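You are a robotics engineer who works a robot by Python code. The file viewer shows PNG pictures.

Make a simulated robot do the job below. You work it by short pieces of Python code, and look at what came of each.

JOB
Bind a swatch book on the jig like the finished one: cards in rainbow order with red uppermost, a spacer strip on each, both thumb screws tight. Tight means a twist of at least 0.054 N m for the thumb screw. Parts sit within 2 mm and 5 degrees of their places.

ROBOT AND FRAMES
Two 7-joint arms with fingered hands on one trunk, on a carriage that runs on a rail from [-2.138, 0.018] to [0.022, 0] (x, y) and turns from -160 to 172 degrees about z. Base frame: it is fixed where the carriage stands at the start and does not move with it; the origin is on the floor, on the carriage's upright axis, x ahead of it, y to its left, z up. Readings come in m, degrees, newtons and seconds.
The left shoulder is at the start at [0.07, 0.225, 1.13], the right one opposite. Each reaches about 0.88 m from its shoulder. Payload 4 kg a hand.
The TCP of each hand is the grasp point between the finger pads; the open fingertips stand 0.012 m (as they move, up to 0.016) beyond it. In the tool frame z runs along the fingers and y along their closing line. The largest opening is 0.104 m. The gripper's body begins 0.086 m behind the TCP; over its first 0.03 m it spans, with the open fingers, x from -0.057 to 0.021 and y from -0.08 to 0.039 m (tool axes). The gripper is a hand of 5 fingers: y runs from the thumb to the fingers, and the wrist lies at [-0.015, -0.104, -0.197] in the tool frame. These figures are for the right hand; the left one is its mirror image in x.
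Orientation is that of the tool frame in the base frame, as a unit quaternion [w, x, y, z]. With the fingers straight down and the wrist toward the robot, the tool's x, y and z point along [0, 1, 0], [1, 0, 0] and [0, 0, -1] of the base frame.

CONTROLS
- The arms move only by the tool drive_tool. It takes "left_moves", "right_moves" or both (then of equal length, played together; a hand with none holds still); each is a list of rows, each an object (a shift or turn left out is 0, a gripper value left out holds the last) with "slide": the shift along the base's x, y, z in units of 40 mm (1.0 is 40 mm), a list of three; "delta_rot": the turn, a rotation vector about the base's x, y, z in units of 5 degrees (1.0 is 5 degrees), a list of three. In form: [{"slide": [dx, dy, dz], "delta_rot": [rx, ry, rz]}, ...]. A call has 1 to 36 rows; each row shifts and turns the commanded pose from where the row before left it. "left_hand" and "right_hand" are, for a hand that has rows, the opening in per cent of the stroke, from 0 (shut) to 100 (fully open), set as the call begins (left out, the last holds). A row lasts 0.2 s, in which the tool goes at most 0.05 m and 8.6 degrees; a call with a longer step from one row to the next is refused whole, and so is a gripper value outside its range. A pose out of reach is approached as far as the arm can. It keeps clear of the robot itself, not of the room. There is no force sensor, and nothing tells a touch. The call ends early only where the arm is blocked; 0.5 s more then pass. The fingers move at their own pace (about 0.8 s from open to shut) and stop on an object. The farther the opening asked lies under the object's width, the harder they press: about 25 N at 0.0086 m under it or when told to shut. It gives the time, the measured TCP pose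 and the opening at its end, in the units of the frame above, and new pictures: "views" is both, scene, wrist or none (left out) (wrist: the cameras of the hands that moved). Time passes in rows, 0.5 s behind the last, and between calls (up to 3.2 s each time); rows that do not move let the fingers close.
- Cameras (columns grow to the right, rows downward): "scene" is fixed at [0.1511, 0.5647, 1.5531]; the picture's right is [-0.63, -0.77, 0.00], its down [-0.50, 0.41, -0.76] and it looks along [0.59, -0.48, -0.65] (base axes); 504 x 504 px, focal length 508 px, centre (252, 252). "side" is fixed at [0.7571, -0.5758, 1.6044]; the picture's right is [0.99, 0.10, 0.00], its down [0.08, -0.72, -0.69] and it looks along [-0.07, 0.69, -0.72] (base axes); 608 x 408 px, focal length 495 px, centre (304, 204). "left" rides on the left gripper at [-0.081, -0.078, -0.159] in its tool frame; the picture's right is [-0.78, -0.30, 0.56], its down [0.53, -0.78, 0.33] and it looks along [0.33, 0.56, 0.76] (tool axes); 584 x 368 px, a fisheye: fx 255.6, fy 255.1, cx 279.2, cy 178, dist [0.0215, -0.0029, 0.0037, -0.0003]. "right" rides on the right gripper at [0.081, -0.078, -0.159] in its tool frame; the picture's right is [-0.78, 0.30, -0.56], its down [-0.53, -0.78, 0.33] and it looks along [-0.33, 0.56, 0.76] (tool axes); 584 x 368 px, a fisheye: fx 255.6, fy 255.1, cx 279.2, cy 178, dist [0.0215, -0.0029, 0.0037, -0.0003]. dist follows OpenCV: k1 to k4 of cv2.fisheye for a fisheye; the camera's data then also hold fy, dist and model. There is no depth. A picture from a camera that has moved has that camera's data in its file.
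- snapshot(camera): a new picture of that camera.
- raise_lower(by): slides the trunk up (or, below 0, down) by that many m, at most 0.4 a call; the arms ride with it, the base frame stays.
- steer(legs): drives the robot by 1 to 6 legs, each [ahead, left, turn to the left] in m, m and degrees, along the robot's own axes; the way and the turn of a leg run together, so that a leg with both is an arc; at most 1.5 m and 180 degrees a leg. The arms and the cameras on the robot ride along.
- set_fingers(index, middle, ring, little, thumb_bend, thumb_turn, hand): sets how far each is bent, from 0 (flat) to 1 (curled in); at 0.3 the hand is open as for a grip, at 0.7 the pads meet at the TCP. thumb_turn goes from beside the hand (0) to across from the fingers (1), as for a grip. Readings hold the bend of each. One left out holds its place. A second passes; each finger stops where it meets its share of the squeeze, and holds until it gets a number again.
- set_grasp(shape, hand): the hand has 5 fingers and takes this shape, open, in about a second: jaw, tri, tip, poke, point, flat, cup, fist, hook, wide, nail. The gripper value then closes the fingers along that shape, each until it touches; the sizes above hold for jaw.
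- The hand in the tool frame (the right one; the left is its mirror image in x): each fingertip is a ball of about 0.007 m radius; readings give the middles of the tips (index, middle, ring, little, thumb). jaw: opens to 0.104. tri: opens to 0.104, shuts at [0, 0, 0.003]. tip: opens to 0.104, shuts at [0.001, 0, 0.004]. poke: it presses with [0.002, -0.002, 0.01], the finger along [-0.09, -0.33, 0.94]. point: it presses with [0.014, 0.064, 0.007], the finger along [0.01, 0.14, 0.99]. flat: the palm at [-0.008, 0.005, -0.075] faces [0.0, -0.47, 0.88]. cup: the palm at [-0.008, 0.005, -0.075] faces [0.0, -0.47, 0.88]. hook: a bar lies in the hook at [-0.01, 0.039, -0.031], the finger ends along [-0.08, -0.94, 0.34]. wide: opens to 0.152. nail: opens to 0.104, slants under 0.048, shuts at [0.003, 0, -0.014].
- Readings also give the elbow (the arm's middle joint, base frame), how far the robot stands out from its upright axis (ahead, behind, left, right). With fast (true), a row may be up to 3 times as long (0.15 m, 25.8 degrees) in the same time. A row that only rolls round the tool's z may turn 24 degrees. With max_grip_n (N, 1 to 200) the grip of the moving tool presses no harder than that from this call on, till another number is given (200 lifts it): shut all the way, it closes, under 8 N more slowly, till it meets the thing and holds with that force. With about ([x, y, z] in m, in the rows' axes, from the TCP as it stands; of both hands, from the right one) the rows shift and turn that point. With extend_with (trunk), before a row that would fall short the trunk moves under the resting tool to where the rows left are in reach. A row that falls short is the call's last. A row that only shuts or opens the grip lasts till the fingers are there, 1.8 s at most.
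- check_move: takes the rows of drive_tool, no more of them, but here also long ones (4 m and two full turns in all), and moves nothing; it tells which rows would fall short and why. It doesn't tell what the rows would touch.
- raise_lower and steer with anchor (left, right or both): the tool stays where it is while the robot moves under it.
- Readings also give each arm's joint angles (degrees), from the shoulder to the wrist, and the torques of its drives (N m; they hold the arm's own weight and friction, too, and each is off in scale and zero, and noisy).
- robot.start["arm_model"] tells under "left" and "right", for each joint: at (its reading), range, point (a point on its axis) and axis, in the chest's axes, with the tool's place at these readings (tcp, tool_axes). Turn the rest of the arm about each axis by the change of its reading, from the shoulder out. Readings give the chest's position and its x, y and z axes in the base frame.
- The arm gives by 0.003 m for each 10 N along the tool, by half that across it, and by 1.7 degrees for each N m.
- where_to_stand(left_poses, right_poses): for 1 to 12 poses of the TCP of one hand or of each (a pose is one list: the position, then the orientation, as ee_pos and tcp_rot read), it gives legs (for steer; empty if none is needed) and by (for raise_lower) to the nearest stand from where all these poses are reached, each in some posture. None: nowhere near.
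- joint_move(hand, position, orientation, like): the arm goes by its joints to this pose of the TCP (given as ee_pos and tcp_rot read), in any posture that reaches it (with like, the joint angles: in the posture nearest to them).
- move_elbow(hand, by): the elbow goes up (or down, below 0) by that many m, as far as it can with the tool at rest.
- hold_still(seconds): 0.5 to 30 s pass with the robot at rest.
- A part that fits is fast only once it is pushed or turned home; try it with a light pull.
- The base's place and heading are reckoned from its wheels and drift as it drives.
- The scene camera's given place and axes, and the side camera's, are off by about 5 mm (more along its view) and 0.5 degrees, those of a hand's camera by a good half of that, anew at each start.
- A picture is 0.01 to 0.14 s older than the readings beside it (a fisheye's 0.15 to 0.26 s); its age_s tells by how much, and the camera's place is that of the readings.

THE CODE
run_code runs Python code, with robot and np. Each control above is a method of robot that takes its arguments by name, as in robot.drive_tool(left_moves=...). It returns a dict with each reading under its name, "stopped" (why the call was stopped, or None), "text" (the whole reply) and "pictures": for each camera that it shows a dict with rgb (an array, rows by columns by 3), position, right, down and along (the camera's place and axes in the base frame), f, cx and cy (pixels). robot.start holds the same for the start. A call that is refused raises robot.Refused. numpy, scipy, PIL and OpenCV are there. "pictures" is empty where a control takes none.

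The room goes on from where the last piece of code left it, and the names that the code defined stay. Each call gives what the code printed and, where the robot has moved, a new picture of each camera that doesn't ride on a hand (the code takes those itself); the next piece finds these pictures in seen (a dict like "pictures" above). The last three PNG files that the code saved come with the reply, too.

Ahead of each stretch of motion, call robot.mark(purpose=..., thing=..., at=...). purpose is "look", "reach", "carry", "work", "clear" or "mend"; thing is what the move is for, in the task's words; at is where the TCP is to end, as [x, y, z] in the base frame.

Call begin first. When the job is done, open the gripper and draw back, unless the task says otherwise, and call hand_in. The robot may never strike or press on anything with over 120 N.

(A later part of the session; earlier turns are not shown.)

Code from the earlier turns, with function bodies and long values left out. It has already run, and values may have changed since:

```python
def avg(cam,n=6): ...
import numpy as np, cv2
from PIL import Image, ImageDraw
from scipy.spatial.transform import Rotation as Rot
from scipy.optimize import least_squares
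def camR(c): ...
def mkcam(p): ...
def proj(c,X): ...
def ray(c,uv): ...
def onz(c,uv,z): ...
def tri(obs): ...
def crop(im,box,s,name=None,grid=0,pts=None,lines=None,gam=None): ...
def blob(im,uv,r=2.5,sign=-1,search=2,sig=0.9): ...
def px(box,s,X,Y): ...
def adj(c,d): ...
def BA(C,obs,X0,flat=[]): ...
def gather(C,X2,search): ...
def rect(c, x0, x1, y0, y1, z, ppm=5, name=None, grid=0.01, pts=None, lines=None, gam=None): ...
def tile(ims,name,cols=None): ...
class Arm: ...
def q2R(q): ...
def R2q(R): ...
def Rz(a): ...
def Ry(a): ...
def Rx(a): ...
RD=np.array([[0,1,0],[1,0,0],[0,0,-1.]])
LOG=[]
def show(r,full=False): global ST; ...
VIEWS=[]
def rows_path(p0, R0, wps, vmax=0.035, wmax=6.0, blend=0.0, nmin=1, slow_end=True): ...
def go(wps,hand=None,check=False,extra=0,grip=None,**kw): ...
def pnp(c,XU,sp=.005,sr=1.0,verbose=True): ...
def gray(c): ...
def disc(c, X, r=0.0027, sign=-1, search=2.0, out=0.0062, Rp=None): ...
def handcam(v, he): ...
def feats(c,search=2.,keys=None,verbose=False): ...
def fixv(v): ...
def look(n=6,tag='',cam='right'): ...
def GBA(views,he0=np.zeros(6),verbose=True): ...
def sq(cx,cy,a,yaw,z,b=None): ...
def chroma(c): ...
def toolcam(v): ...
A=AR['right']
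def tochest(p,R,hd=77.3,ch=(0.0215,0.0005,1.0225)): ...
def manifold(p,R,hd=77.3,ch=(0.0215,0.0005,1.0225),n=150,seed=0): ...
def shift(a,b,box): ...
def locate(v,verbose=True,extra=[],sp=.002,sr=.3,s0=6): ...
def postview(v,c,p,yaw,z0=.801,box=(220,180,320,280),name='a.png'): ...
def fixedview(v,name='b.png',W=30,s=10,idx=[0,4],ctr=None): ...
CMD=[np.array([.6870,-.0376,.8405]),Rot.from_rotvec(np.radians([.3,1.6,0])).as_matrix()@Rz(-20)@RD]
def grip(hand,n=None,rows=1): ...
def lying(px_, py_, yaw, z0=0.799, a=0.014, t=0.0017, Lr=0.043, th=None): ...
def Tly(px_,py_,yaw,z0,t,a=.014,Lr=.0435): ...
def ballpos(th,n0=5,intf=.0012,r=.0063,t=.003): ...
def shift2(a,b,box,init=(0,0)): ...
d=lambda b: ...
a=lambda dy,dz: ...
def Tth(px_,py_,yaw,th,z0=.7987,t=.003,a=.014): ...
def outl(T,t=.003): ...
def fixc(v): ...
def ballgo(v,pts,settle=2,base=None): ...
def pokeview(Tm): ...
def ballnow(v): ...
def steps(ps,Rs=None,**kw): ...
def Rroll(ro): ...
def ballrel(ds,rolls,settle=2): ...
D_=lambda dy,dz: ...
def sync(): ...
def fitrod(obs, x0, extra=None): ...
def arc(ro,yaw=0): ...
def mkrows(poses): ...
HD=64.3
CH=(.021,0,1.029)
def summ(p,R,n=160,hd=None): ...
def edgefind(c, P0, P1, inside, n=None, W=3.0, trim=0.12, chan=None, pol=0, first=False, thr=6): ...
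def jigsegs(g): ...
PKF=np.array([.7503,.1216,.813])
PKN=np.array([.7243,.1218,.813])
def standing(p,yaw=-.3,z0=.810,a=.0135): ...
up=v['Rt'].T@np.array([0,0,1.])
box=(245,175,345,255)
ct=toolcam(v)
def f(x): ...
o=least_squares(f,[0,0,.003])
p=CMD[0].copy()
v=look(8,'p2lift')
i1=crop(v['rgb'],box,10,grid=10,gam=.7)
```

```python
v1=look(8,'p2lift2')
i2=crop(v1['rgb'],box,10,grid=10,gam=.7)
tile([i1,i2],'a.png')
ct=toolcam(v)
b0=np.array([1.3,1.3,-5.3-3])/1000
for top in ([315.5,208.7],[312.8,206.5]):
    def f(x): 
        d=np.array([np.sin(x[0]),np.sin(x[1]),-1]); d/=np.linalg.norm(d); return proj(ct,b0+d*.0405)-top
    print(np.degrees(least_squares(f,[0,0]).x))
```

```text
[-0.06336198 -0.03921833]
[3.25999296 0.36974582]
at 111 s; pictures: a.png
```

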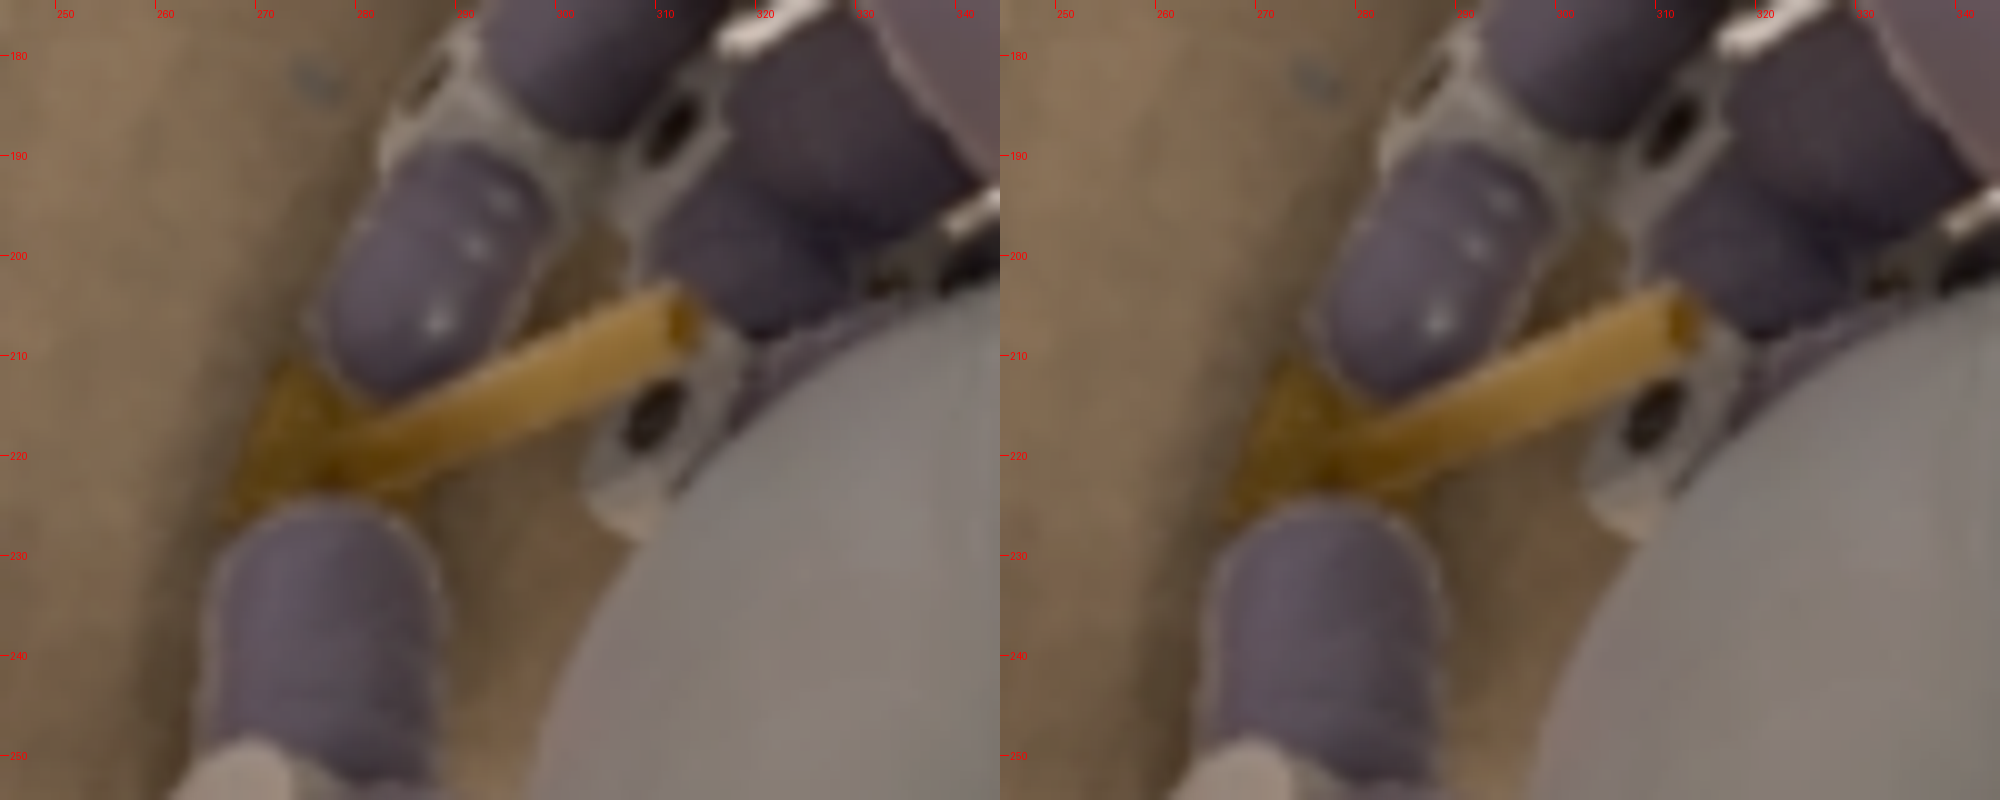

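```python
R3=Rz(-90.3)@RD
POSTT=np.array([1.3,1.3,-5.3])/1000
pt=np.r_[PKN[:2],.826]-R3@POSTT
print(pt)
p=CMD[0]
wps=[(p+[-.004,.002,.062],Rz(-12)@RD),(np.r_[pt[:2],.868],R3),(pt*[1,1,0]+[0,0,.82],R3)]
r=go(wps,check=True,vmax=.022,wmax=5,blend=[.03,.012])
print(HD,CH)
summ(pt*[1,1,0]+[0,0,.807],R3,hd=64.3)
```

```text
[0.72300682 0.12310679 0.8207    ]
23 every row is in reach
right fingertips at the last pose, as now bent (base frame): [[0.727, 0.112, 0.833], [0.715, 0.126, 0.877], [0.698, 0.13, 0.884], [0.686, 0.131, 0.889], [0.726, 0.137, 0.835]]
64.3 (0.021, 0, 1.029)
   -142 1 [  57.    6.   50.   82.   94.  114. -108.] [0.42 0.21 0.86]
   -118 16 [  70.   -2.   68.   82.   77.   99. -106.] [0.4  0.25 0.92]
   -107 19 [  77.   -4.   77.   82.   68.   91. -104.] [0.39 0.27 0.96]
   -97 18 [  84.   -5.   86.   82.   61.   85. -101.] [0.39 0.27 0.99]
   -88 18 [ 89.  -5.  93.  82.  54.  80. -98.] [0.39 0.28 1.02]
   -64 21 [104.  -2. 112.  82.  33.  69. -86.] [0.41 0.26 1.1 ]
   -51 24 [111.   2. 123.  82.  20.  65. -77.] [0.42 0.24 1.14]
   -42 18 [116.   6. 129.  82.  10.  64. -71.] [0.43 0.22 1.16]
   -20 3 [125.  16. 144.  82. -13.  64. -54.] [0.46 0.17 1.2 ]
   20 6 [-44. 141.  -9.  82. -51.  78. -30.] [0.53 0.05 1.2 ]
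   36 16 [-43. 131.   3.  82. -64.  88. -25.] [0.56 0.   1.18]
   47 20 [-45. 124.  13.  82. -72.  95. -22.] [ 0.57 -0.02  1.15]
   56 15 [-48. 119.  22.  82. -78. 100. -20.] [ 0.58 -0.04  1.13]
   64 1 [ 126.   66. -146.   82.  -84.  106.  -19.] [ 0.59 -0.05  1.1 ]
   75 2 [ 113.   71. -125.   82.  -92.  113.  -19.] [ 0.59 -0.06  1.07]
at 111 s; pictures: scene, side
```

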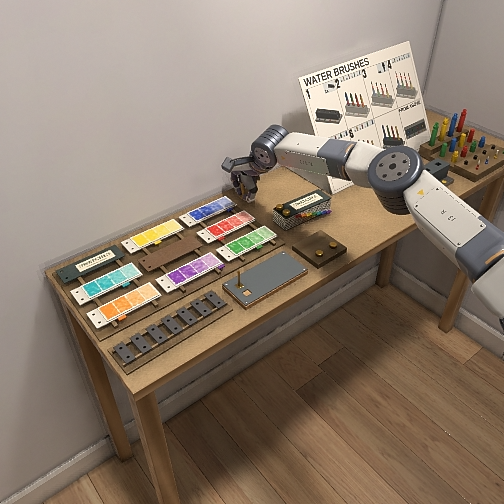

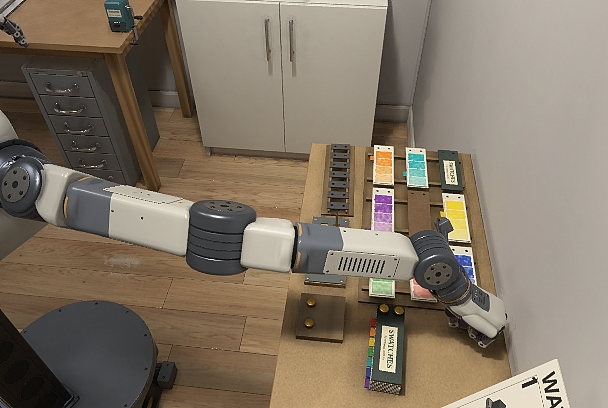

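```python
wps=[(p+[-.004,.002,.062],Rz(-12)@RD),(np.r_[pt[:2],.868],R3),(pt*[1,1,0]+[0,0,.855],R3)]
r=go(wps,vmax=.022,wmax=5,blend=[.03,.01],extra=2)
v=look(8,'p2over'); c=locate(v)
Image.fromarray(v['rgb']).resize((1168,736),Image.BICUBIC).save('a.png')
i2=crop(v['rgb'],(215,165,345,265),8,'b.png',grid=10,gam=.7)
```

```text
t 115.9 stopped None tcp [0.7232, 0.1251, 0.8557] rotv [  0.18  -0.   -90.57] w 0.0088 nail
  q [-37.9, 124.1, 13.2, 81.6, -72.1, 101.5, -23.4] elbow [0.561, -0.0349, 1.1644] chest [0.0209, -0.0002, 1.0224] base [0.0236, 0.0014, 64.3]
  bend [0.74, 1.0, 1.0, 1.0, 0.5, 1.0] tips [[0.0047, 0.0112, -0.0133], [-0.0088, -0.0038, -0.0573], [-0.0246, -0.0052, -0.0642], [-0.0366, -0.0057, -0.0691], [0.0018, -0.0138, -0.015]]
  tq [11.66, 7.4, 7.33, -1.59, -0.45, 0.7, 0.0]
  rows 23 err mm [0.2 2.  0.7] deg [ 0.11 -0.11 -0.27]
pnp n 15 d mm [ 0.43  1.83 -0.97] deg [-0.16 -0.3   0.03] rms 0.24
true tcp [0.7263 0.1269 0.8539] true-cmd [ 3.3   3.77 -1.08] [ 0.06 -0.51 -0.18] read-cmd [1.99 2.42 0.11]
at 116 s; pictures: scene, side, a.png, b.png
```

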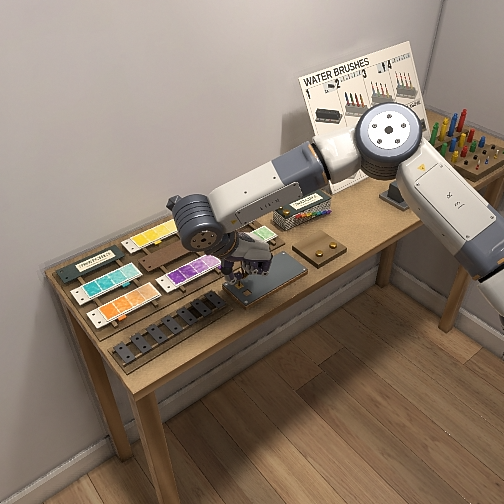

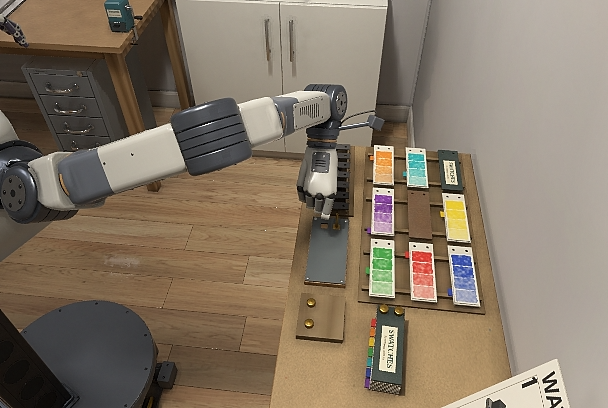

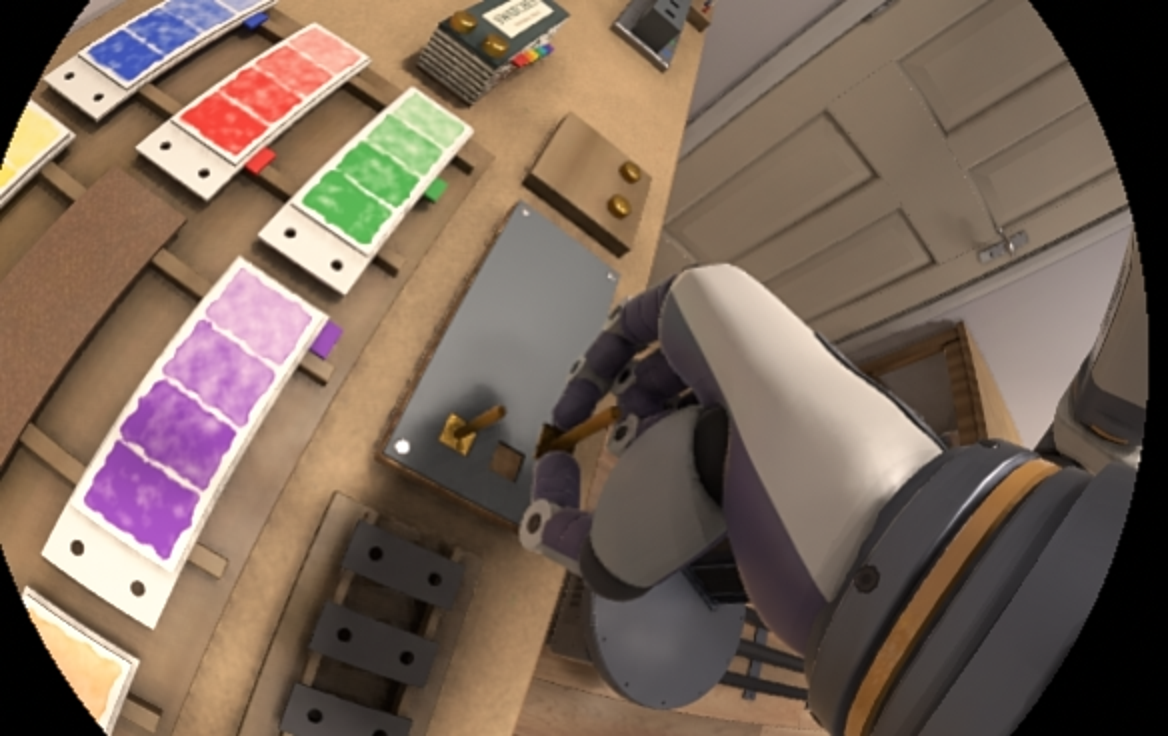

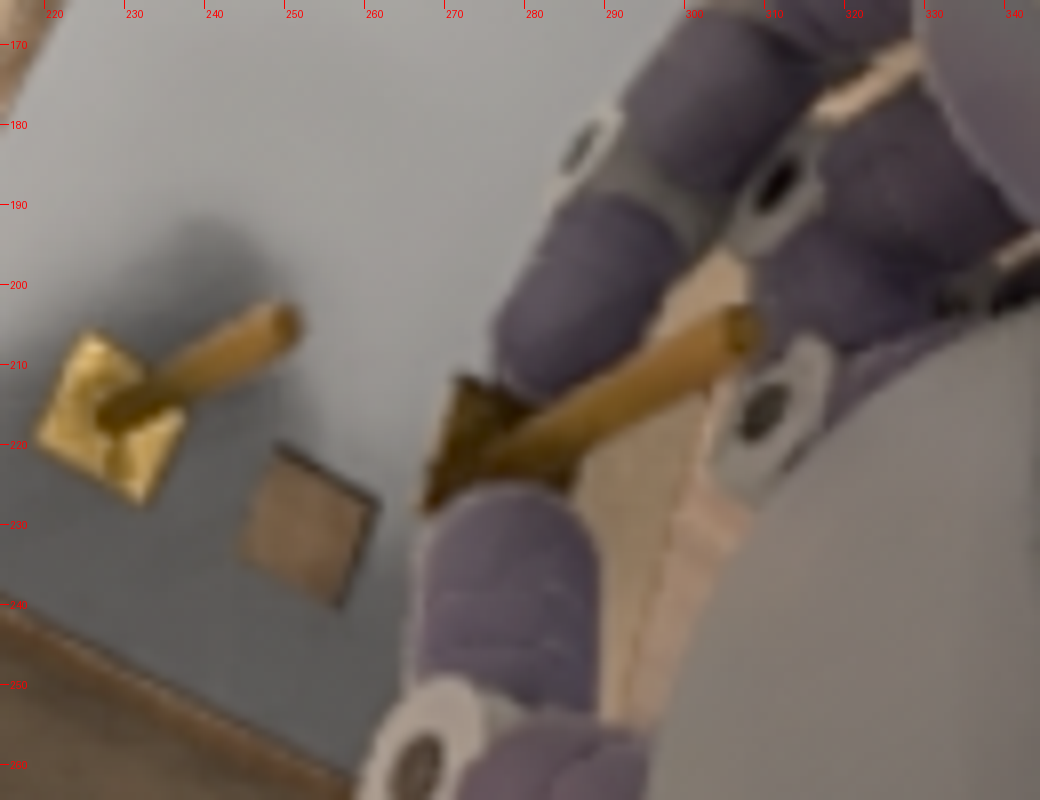

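```python
def postT(x):
    # x: foot centre (mid thickness) in tool frame (mm), rotvec deg about tool axes; post's up = -z tool
    Rm=Rot.from_rotvec(np.radians(x[3:])).as_matrix()
    return lambda P: (np.asarray(P,float)*[1,1,-1])@Rm.T/1000+np.array(x[:3])/1000
def postlines(T,a=7.):
    top=np.array([[a,a,1.5],[a,-a,1.5],[-a,-a,1.5],[-a,a,1.5],[a,a,1.5]]); bot=top*[1,1,-1]
    th=np.linspace(0,2*np.pi,17); cir=np.stack([2*np.cos(th),2*np.sin(th),0*th],1)
    return [T(top),T(bot),T(cir+[0,0,1.5]),T(cir+[0,0,42])]
vg=[x for x in VIEWS if x['tag']=='p2grip'][-1]; vd=[x for x in VIEWS if x['tag']=='p2down'][-1]
ct=toolcam(v); bx=(258,195,322,240)
ims=[]
for vv,x in ((vd,[1.3,1.8,-6.8,0,0,0]),(v,[1.0,0.5,-6.0,0,-10,0])):
    im=np.clip(vv['f32'],0,255).astype(np.uint8)
    ims.append(crop(im,bx,14,grid=5,gam=.55)); ims.append(crop(im,bx,14,grid=5,gam=.55,lines=[proj(ct,l) for l in postlines(postT(x))]))
tile(ims,'a.png',2)
```

```text
at 116 s; pictures: a.png
```

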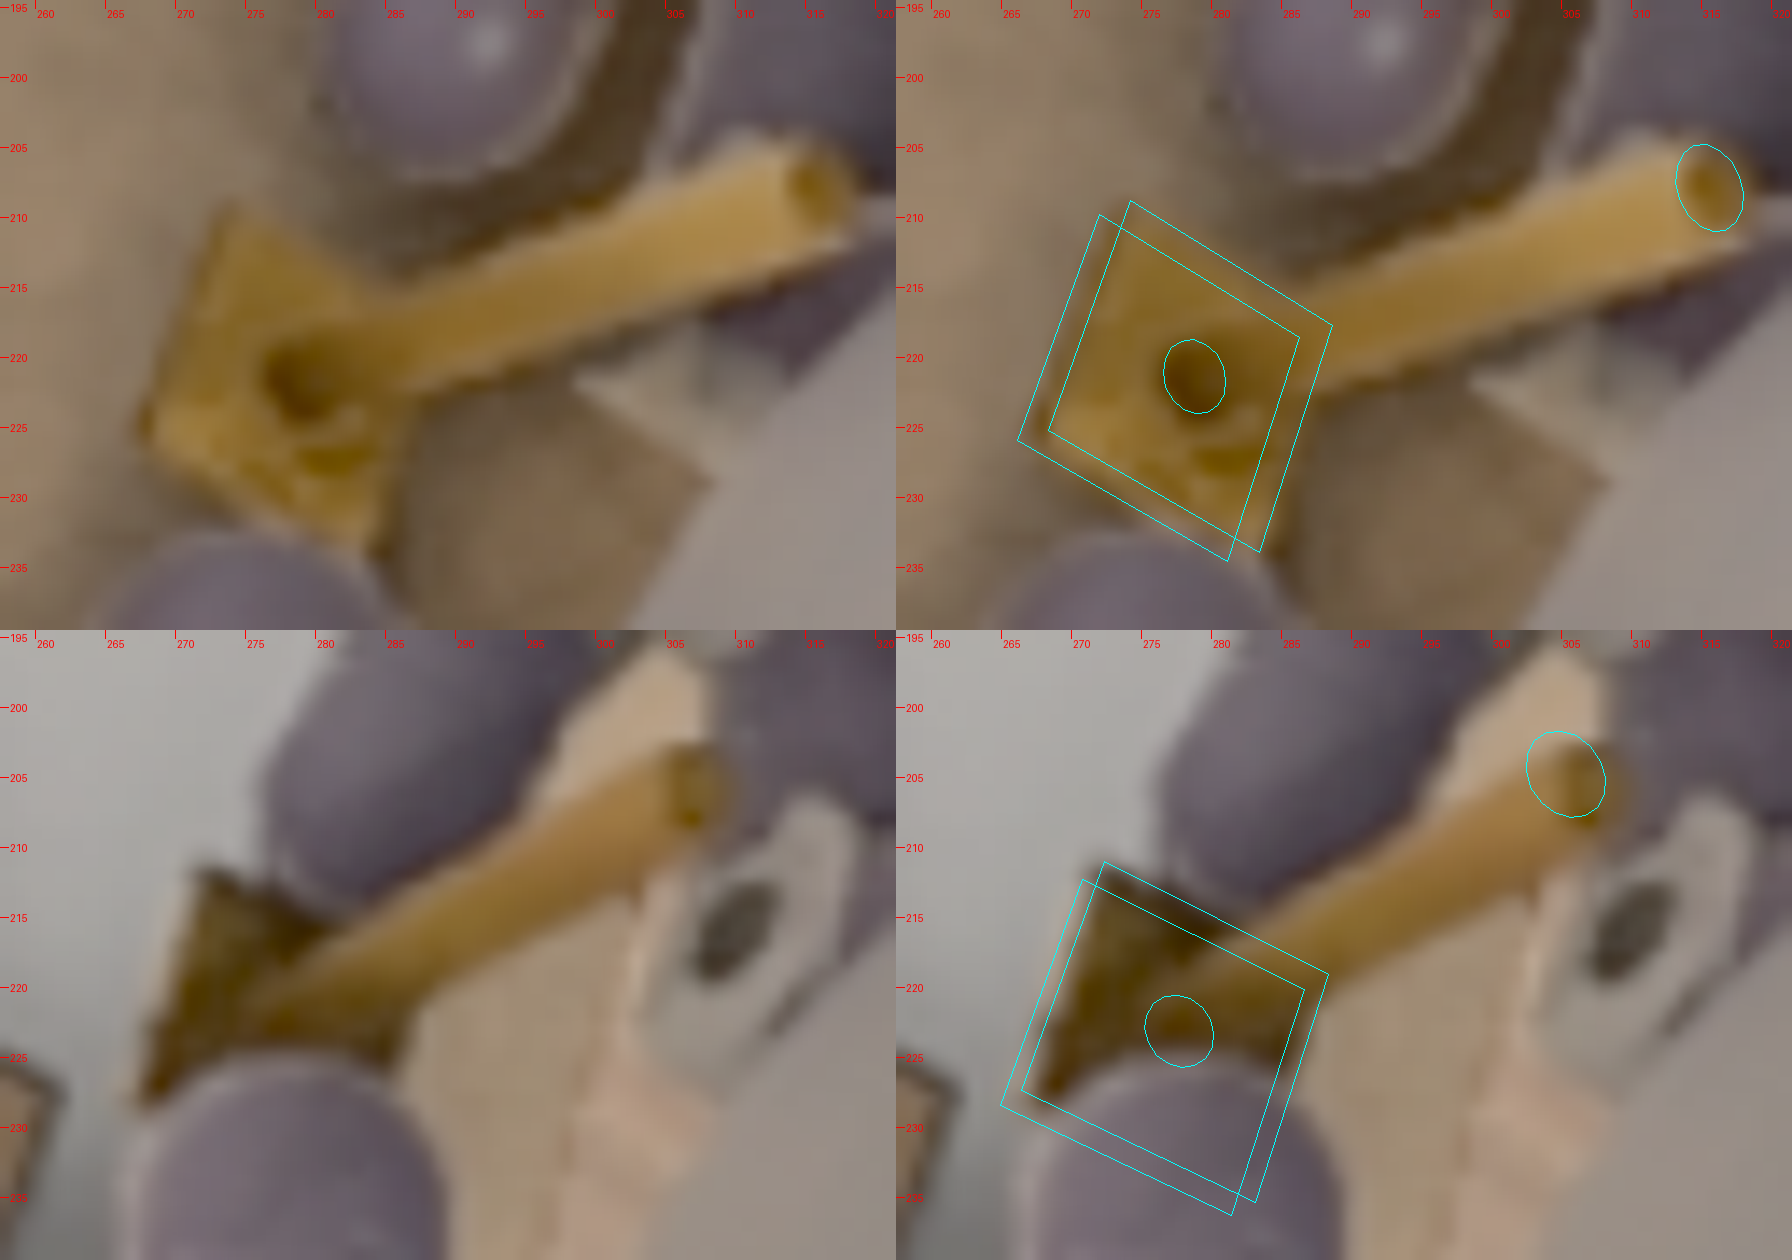

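```python
def fitpost(v,x0,segs,top,a=6.9,t=2.2,pri=None,sig=[3,3,.7,3,10,10],it=3):
    ct=toolcam(v); x=np.array(x0,float); pri=np.array(x0 if pri is None else pri,float)
    for k in range(it):
        T=postT(x); M=[]
        for P0,P1,ins,tr in segs:
            P0=np.array(P0,float)*[a,a,t/2];P1=np.array(P1,float)*[a,a,t/2]
            Q0=P0+(P1-P0)*tr[0]; Q1=P0+(P1-P0)*tr[1]
            for tt,u,nn,m in edgefind(ct,T(Q0),T(Q1),T(ins),n=max(3,int(10*(tr[1]-tr[0]))),W=2.5 if k==0 else 1.5,trim=0.,thr=5): M.append((Q0+(Q1-Q0)*tt,u,nn))
        def f(x):
            T=postT(x)
            return np.r_[[(proj(ct,T(P))-u)@nn/.25 for P,u,nn in M],(proj(ct,T([0,0,43.5-t/2]))-top)/.4,(x-pri)/sig]
        o=least_squares(f,x); x=o.x
    print(x.round(2),len(M),np.round(o.fun,1),np.sqrt(np.diag(np.linalg.inv(o.jac.T@o.jac))).round(2))
    return x,M
segs=[((1,1,-1),(1,-1,-1),(0,0,0),(.1,.9)),((1,1,1),(-1,1,1),(0,0,0),(.08,.25)),((-1,1,1),(-1,-1,1),(0,0,0),(.25,.42))]
xp,M=fitpost(v,[1.0,.5,-6,0,-9,0],segs,[307,205.8])
im=np.clip(v['f32'],0,255).astype(np.uint8)
def postlines(T,a=6.9,t=2.2):
    top=np.array([[a,a,t/2],[a,-a,t/2],[-a,-a,t/2],[-a,a,t/2],[a,a,t/2]]); bot=top*[1,1,-1]
    th=np.linspace(0,2*np.pi,17); cir=np.stack([2*np.cos(th),2*np.sin(th),0*th],1)
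    return [T(top),T(bot),T(cir+[0,0,t/2]),T(cir+[0,0,43.5-t/2])]
i1=crop(im,bx,14,grid=5,gam=.55,lines=[proj(ct,l) for l in postlines(postT(xp))],pts=[u for _,u,_ in M])
bx2=(212,195,276,245)
i2=crop(im,bx2,14,grid=5,gam=.8,lines=[proj(c,sq(P[0],P[1],.015,-.34,.813)) for P in (PKN,PKF)])
tile([i1,i2],'a.png')
sc=look(4,cam='scene'); sd=look(4,cam='side'); ims=[]
for x in (sc,sd):
    u=proj(x,v['ptrue']+[0,0,.0]); W=28
    ims.append(crop(x['rgb'],(u[0]-W,u[1]-W,u[0]+W,u[1]+W),14,grid=10,gam=.7,lines=[proj(x,v['ptrue']+l@v['Rtrue'].T) for l in postlines(postT(xp))[1::2]]))
tile(ims,'b.png')
```

```text
[ 0.12  1.68 -5.63 -1.23 -9.35 -4.48] 14 [ 0.4  0.8 -0.4  0.7  1.1 -1.6  0.1  0.6  0.3  0.6 -1.   0.4  0.7  0.6
  0.2 -0.  -0.3  0.4  0.5 -0.4 -0.  -0.4] [0.31 0.36 0.62 0.41 0.39 1.08]
at 116 s; pictures: a.png, b.png
```

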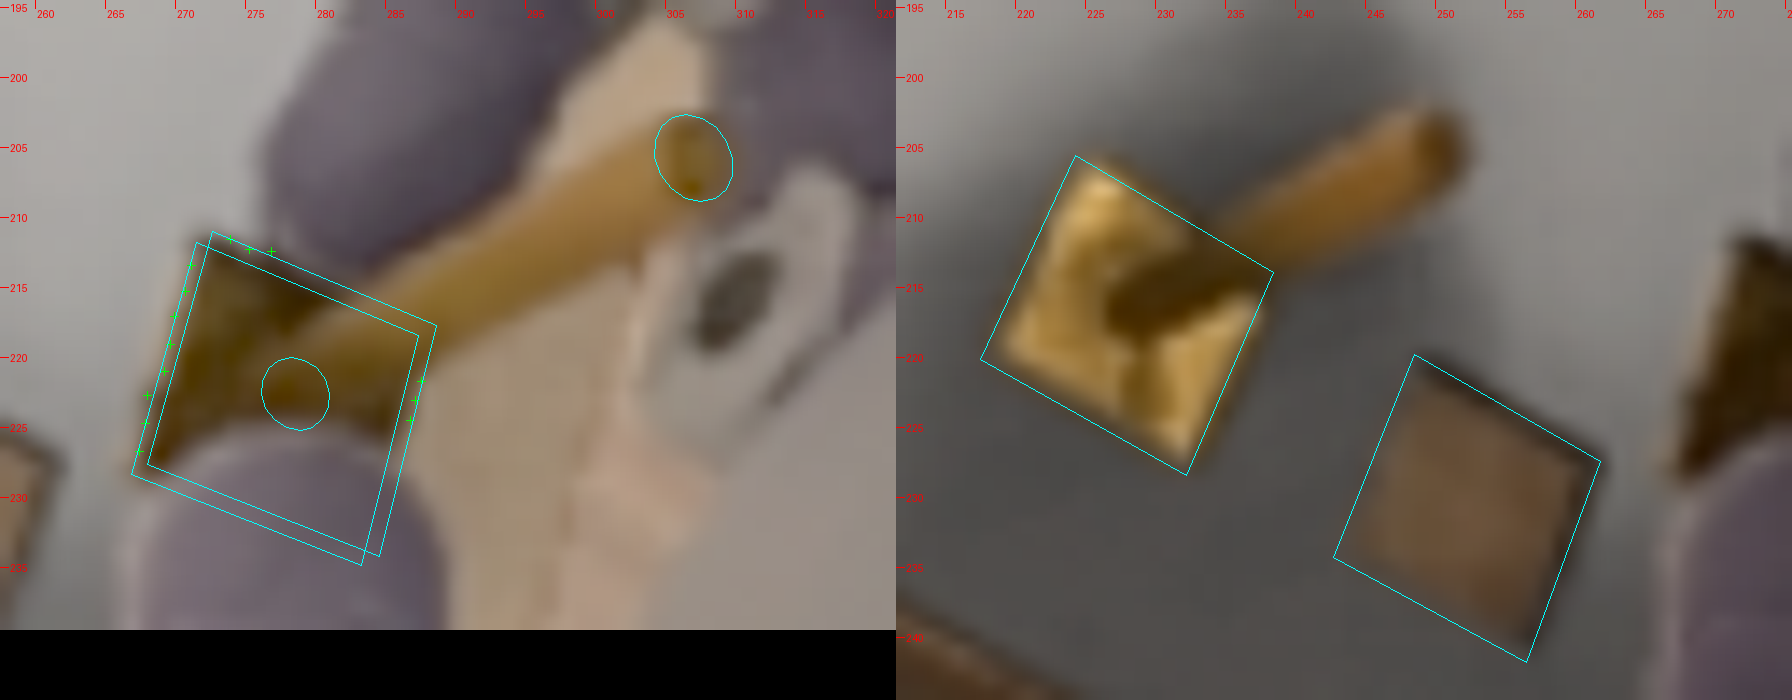

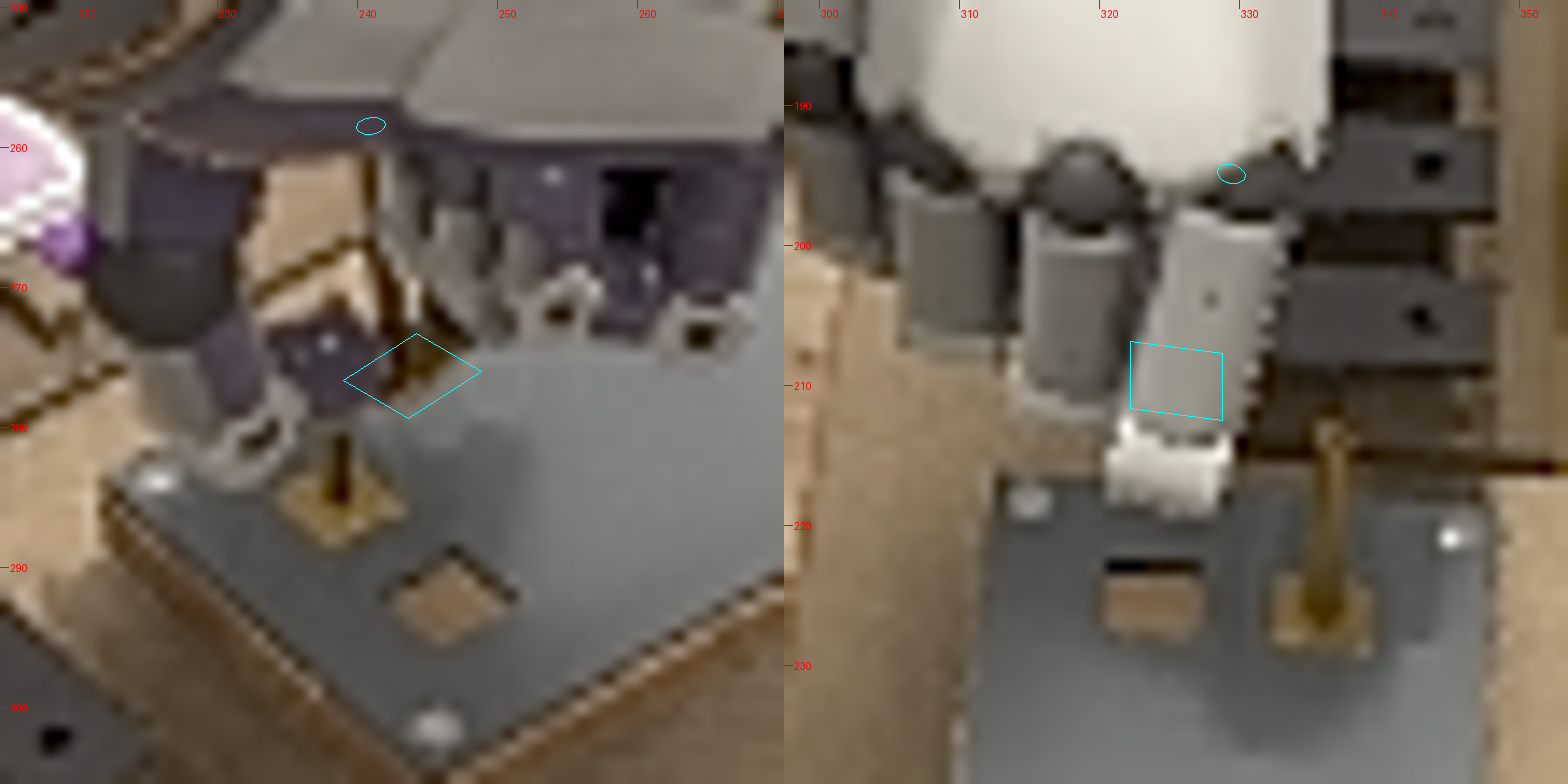

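```python
def aimpost(v,xp,tgt):
    Rm=Rot.from_rotvec(np.radians(xp[3:])).as_matrix(); Rw=Rz(-90.34)@RD@Rm.T
    dR=v['Rtrue']@CMD[1].T; Rc=dR.T@Rw
    pw=np.array(tgt)-Rw@(np.array(xp[:3])/1000)
    return pw-(v['ptrue']-CMD[0]),Rc
pn,Rn=aimpost(v,xp,[PKN[0]-.0003,PKN[1],.8185])
print(pn,np.degrees(Rot.from_matrix(Rn@CMD[1].T).as_rotvec()))
print(A.ik(*tochest(pn,Rn,64.3,(.0209,-.0002,1.0224)),ST['right_joint angles']))
r=go([(pn,Rn)],vmax=.012,wmax=3,extra=2)
v=look(8,'p2near'); c=locate(v)
im=np.clip(v['f32'],0,255).astype(np.uint8); bx=(236,190,322,246)
i1=crop(im,bx,11,grid=5,gam=.6)
i2=crop(im,bx,11,grid=5,gam=.6,lines=[proj(ct,l) for l in postlines(postT(xp))]+[proj(c,sq(P[0],P[1],.015,-.34,.813)) for P in (PKN,PKF)])
tile([i1,i2],'a.png')
```

```text
[0.72163517 0.11979523 0.81404737] [ 1.10420625 -8.84697887 -4.34175268]
(array([-39.05738313, 122.71964133,  10.84401515,  88.25241199,
       -76.49482151,  94.04658611,  -9.47123852]), 3.8009871335616244e-07)
t 117.6 stopped None tcp [0.7224, 0.1208, 0.8146] rotv [  7.93  -5.92 -94.51] w 0.0088 nail
  q [-39.1, 122.9, 10.9, 88.1, -76.2, 93.9, -9.6] elbow [0.5679, -0.0357, 1.1558] chest [0.0208, -0.0002, 1.0224] base [0.0236, 0.0014, 64.3]
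  bend [0.74, 1.0, 1.0, 1.0, 0.5, 1.0] tips [[0.0047, 0.0112, -0.0133], [-0.0088, -0.0038, -0.0573], [-0.0246, -0.0052, -0.0642], [-0.0366, -0.0057, -0.0691], [0.0018, -0.0138, -0.015]]
  tq [11.75, 7.4, 6.73, -0.63, -0.61, 0.68, 0.0]
  rows 8 err mm [0.8 1.  0.6] deg [ 0.14  0.12 -0.05]
pnp n 13 d mm [ 2.42  2.14 -1.74] deg [-0.15  0.1  -0.08] rms 0.28
true tcp [0.7252 0.1227 0.813 ] true-cmd [ 3.53  2.88 -1.06] [0.11 0.03 0.03] read-cmd [1.5  1.11 0.4 ]
at 118 s; pictures: scene, side, a.png
```

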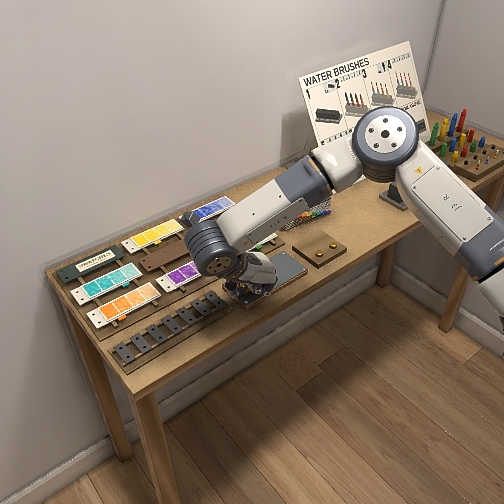

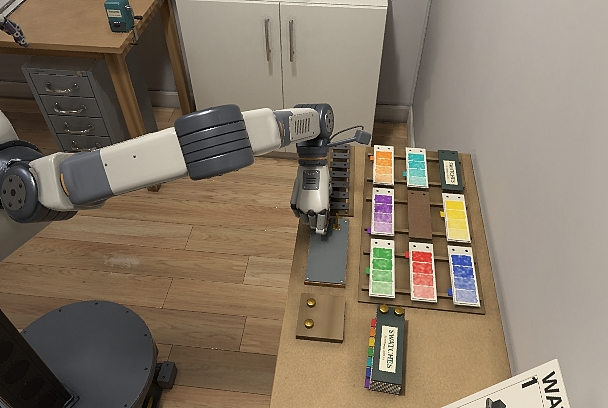

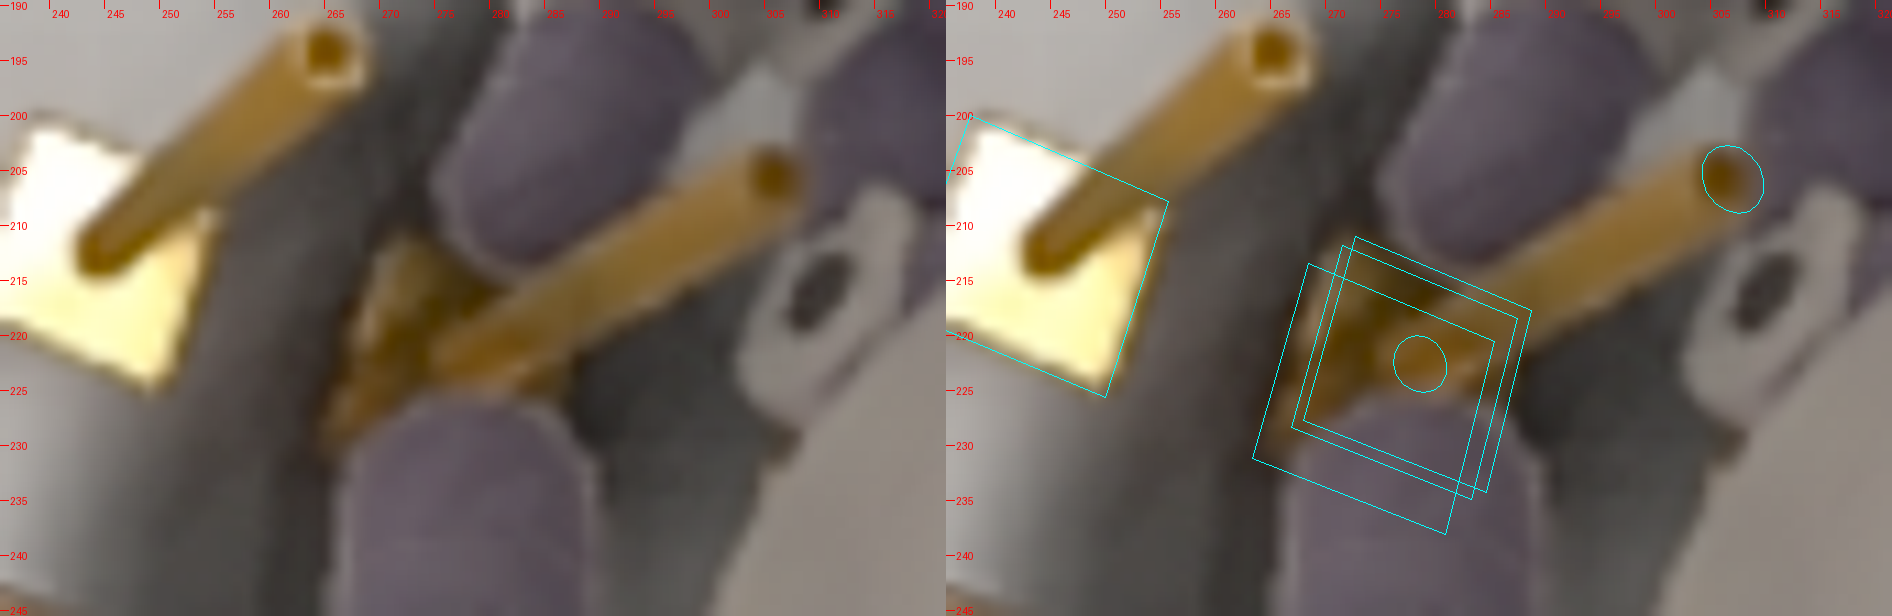

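```python
xq=xp+[.25,0,0,0,-.8,0]
print(proj(ct,postT(xq)([0,0,42.4])))
Fw=v['ptrue']+v['Rtrue']@(xq[:3]/1000); print('foot',Fw,(Fw[:2]-PKN[:2])*1000)
T=postT(xq); print('axis',v['Rtrue']@(T([0,0,1000])-T([0,0,0])),'x',v['Rtrue']@(T([1000,0,0])-T([0,0,0])))
print('post1 top',onz(c,[265,194],.8535),'base',onz(c,[244.7,212.3],.813))
i1=rect(c,.708,.765,.104,.140,.813,ppm=16,grid=.005,gam=.6,lines=[sq(P[0],P[1],.015,-.34,.813) for P in (PKN,PKF)])
i0=rect([x for x in VIEWS if x['tag']=='p2over'][-1]['pnp'],.708,.765,.104,.140,.813,ppm=16,grid=.005,gam=.6,lines=[sq(P[0],P[1],.015,-.34,.813) for P in (PKN,PKF)])
i2=rect(c,.708,.765,.104,.140,Fw[2],ppm=16,grid=.005,gam=.6,lines=[sq(P[0],P[1],.015,-.34,.813) for P in (PKN,)])
tile([i0,i1,i2],'a.png')
```

```text
[305.94582031 205.19963787]
foot [0.72453717 0.12088059 0.81856065] [ 0.23717004 -0.91941335]
axis [ 0.02332485 -0.00136003  0.99972701] x [ 0.9997255  -0.0021785  -0.02332778]
post1 top [0.75014231 0.12123121 0.8535    ] base [0.74973716 0.12099509 0.813     ]
at 118 s; pictures: a.png
```

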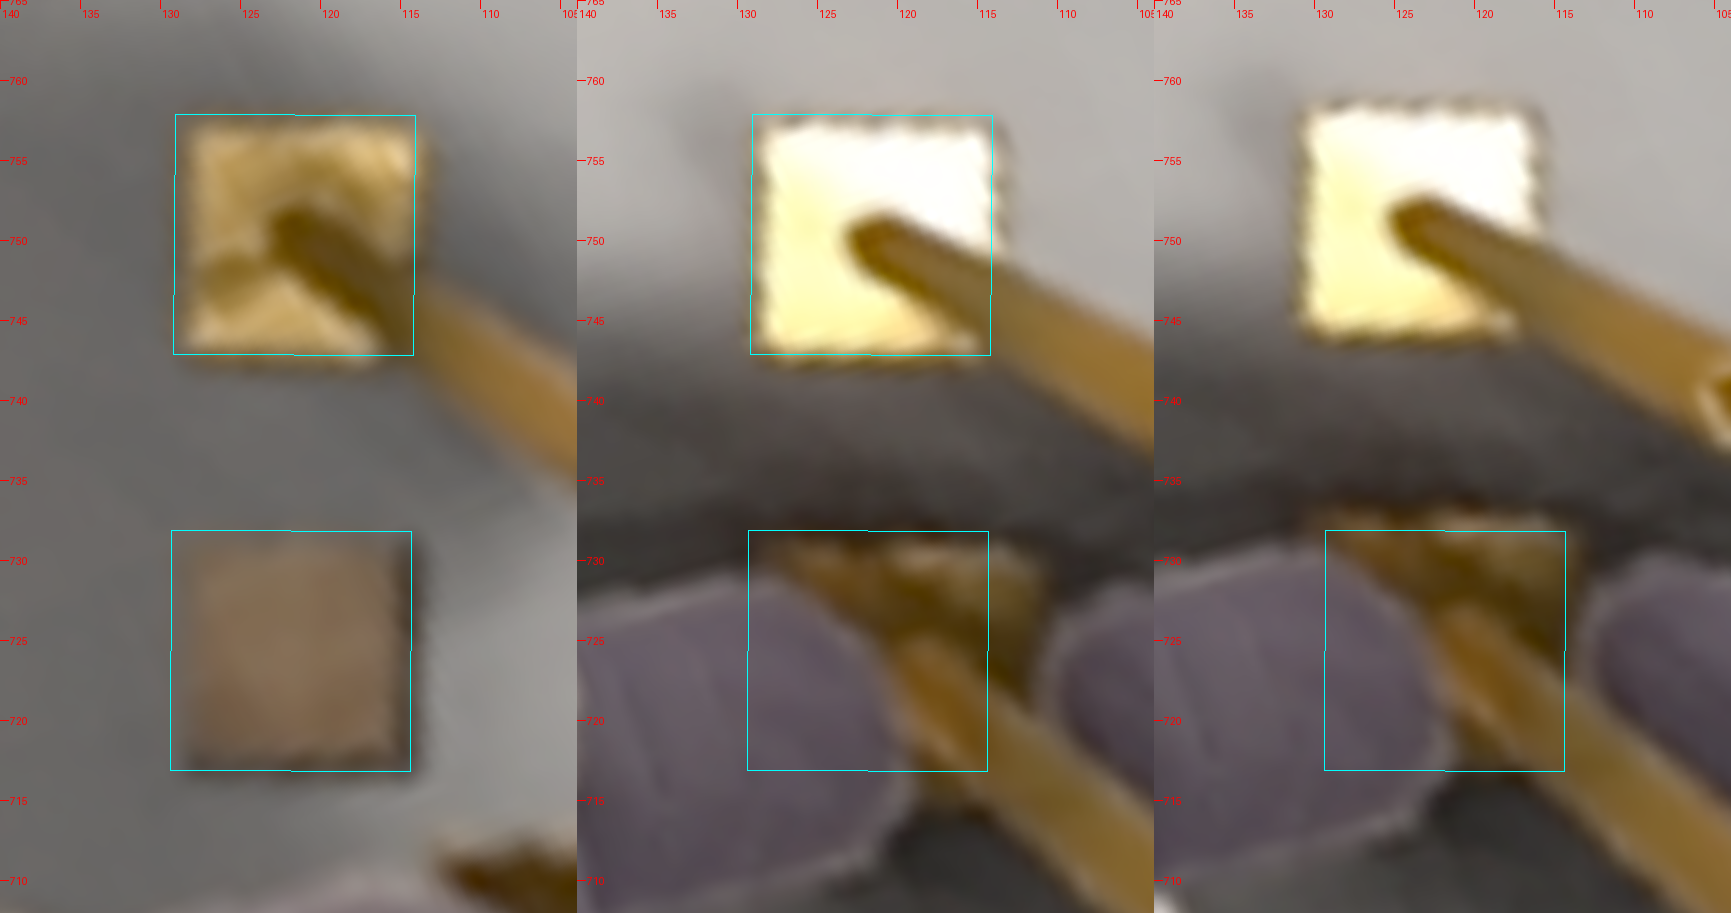

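```python
p=CMD[0]+[-.0006,.0002,0]
r=steps([p+[0,0,-z] for z in (.002,.0038,.005,.006,.0065,.0065,.0065)])
v=look(8,'p2in'); c=locate(v)
im=np.clip(v['f32'],0,255).astype(np.uint8); bx=(236,184,322,240)
i1=crop(im,bx,11,grid=5,gam=.6)
i2=crop(im,bx,11,grid=5,gam=.6,lines=[proj(ct,l) for l in postlines(postT(xq))]+[proj(c,sq(P[0]-.0005,P[1]-.0007,.015,-.34,.813)) for P in (PKN,PKF)])
tile([i1,i2],'a.png')
Fw=v['ptrue']+v['Rtrue']@(xq[:3]/1000); print('foot',Fw,(Fw[:2]-PKN[:2])*1000)
rect(c,.708,.765,.104,.140,.813,ppm=16,grid=.005,gam=.6,lines=[sq(P[0],P[1],.015,-.34,.813) for P in (PKN,PKF)],name='b.png')
```

```text
t 119.1 stopped None tcp [0.7211, 0.1208, 0.8086] rotv [  7.93  -5.92 -94.51] w 0.0088 nail
  q [-39.9, 122.9, 11.0, 88.1, -76.3, 93.2, -9.4] elbow [0.5681, -0.0359, 1.1558] chest [0.0207, -0.0002, 1.0224] base [0.0236, 0.0014, 64.3]
  bend [0.74, 1.0, 1.0, 1.0, 0.5, 1.0] tips [[0.0041, 0.0117, -0.0145], [-0.0088, -0.0038, -0.0573], [-0.0246, -0.0052, -0.0642], [-0.0366, -0.0057, -0.0691], [0.0018, -0.0138, -0.015]]
  tq [11.28, 7.29, 6.53, -1.22, -0.31, 0.64, 0.0]
err [0.1 0.8 1.1]
pnp n 14 d mm [ 1.53  2.87 -1.45] deg [-0.03 -0.06  0.05] rms 0.31
true tcp [0.7253 0.1228 0.8071] true-cmd [ 4.22  2.79 -0.47] [ 0.3  -0.14  0.01] read-cmd [2.44 0.07 1.01]
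foot [0.72460795 0.12097477 0.81264771] [ 0.30795368 -0.82522881]
at 119 s; pictures: scene, side, a.png, b.png
```

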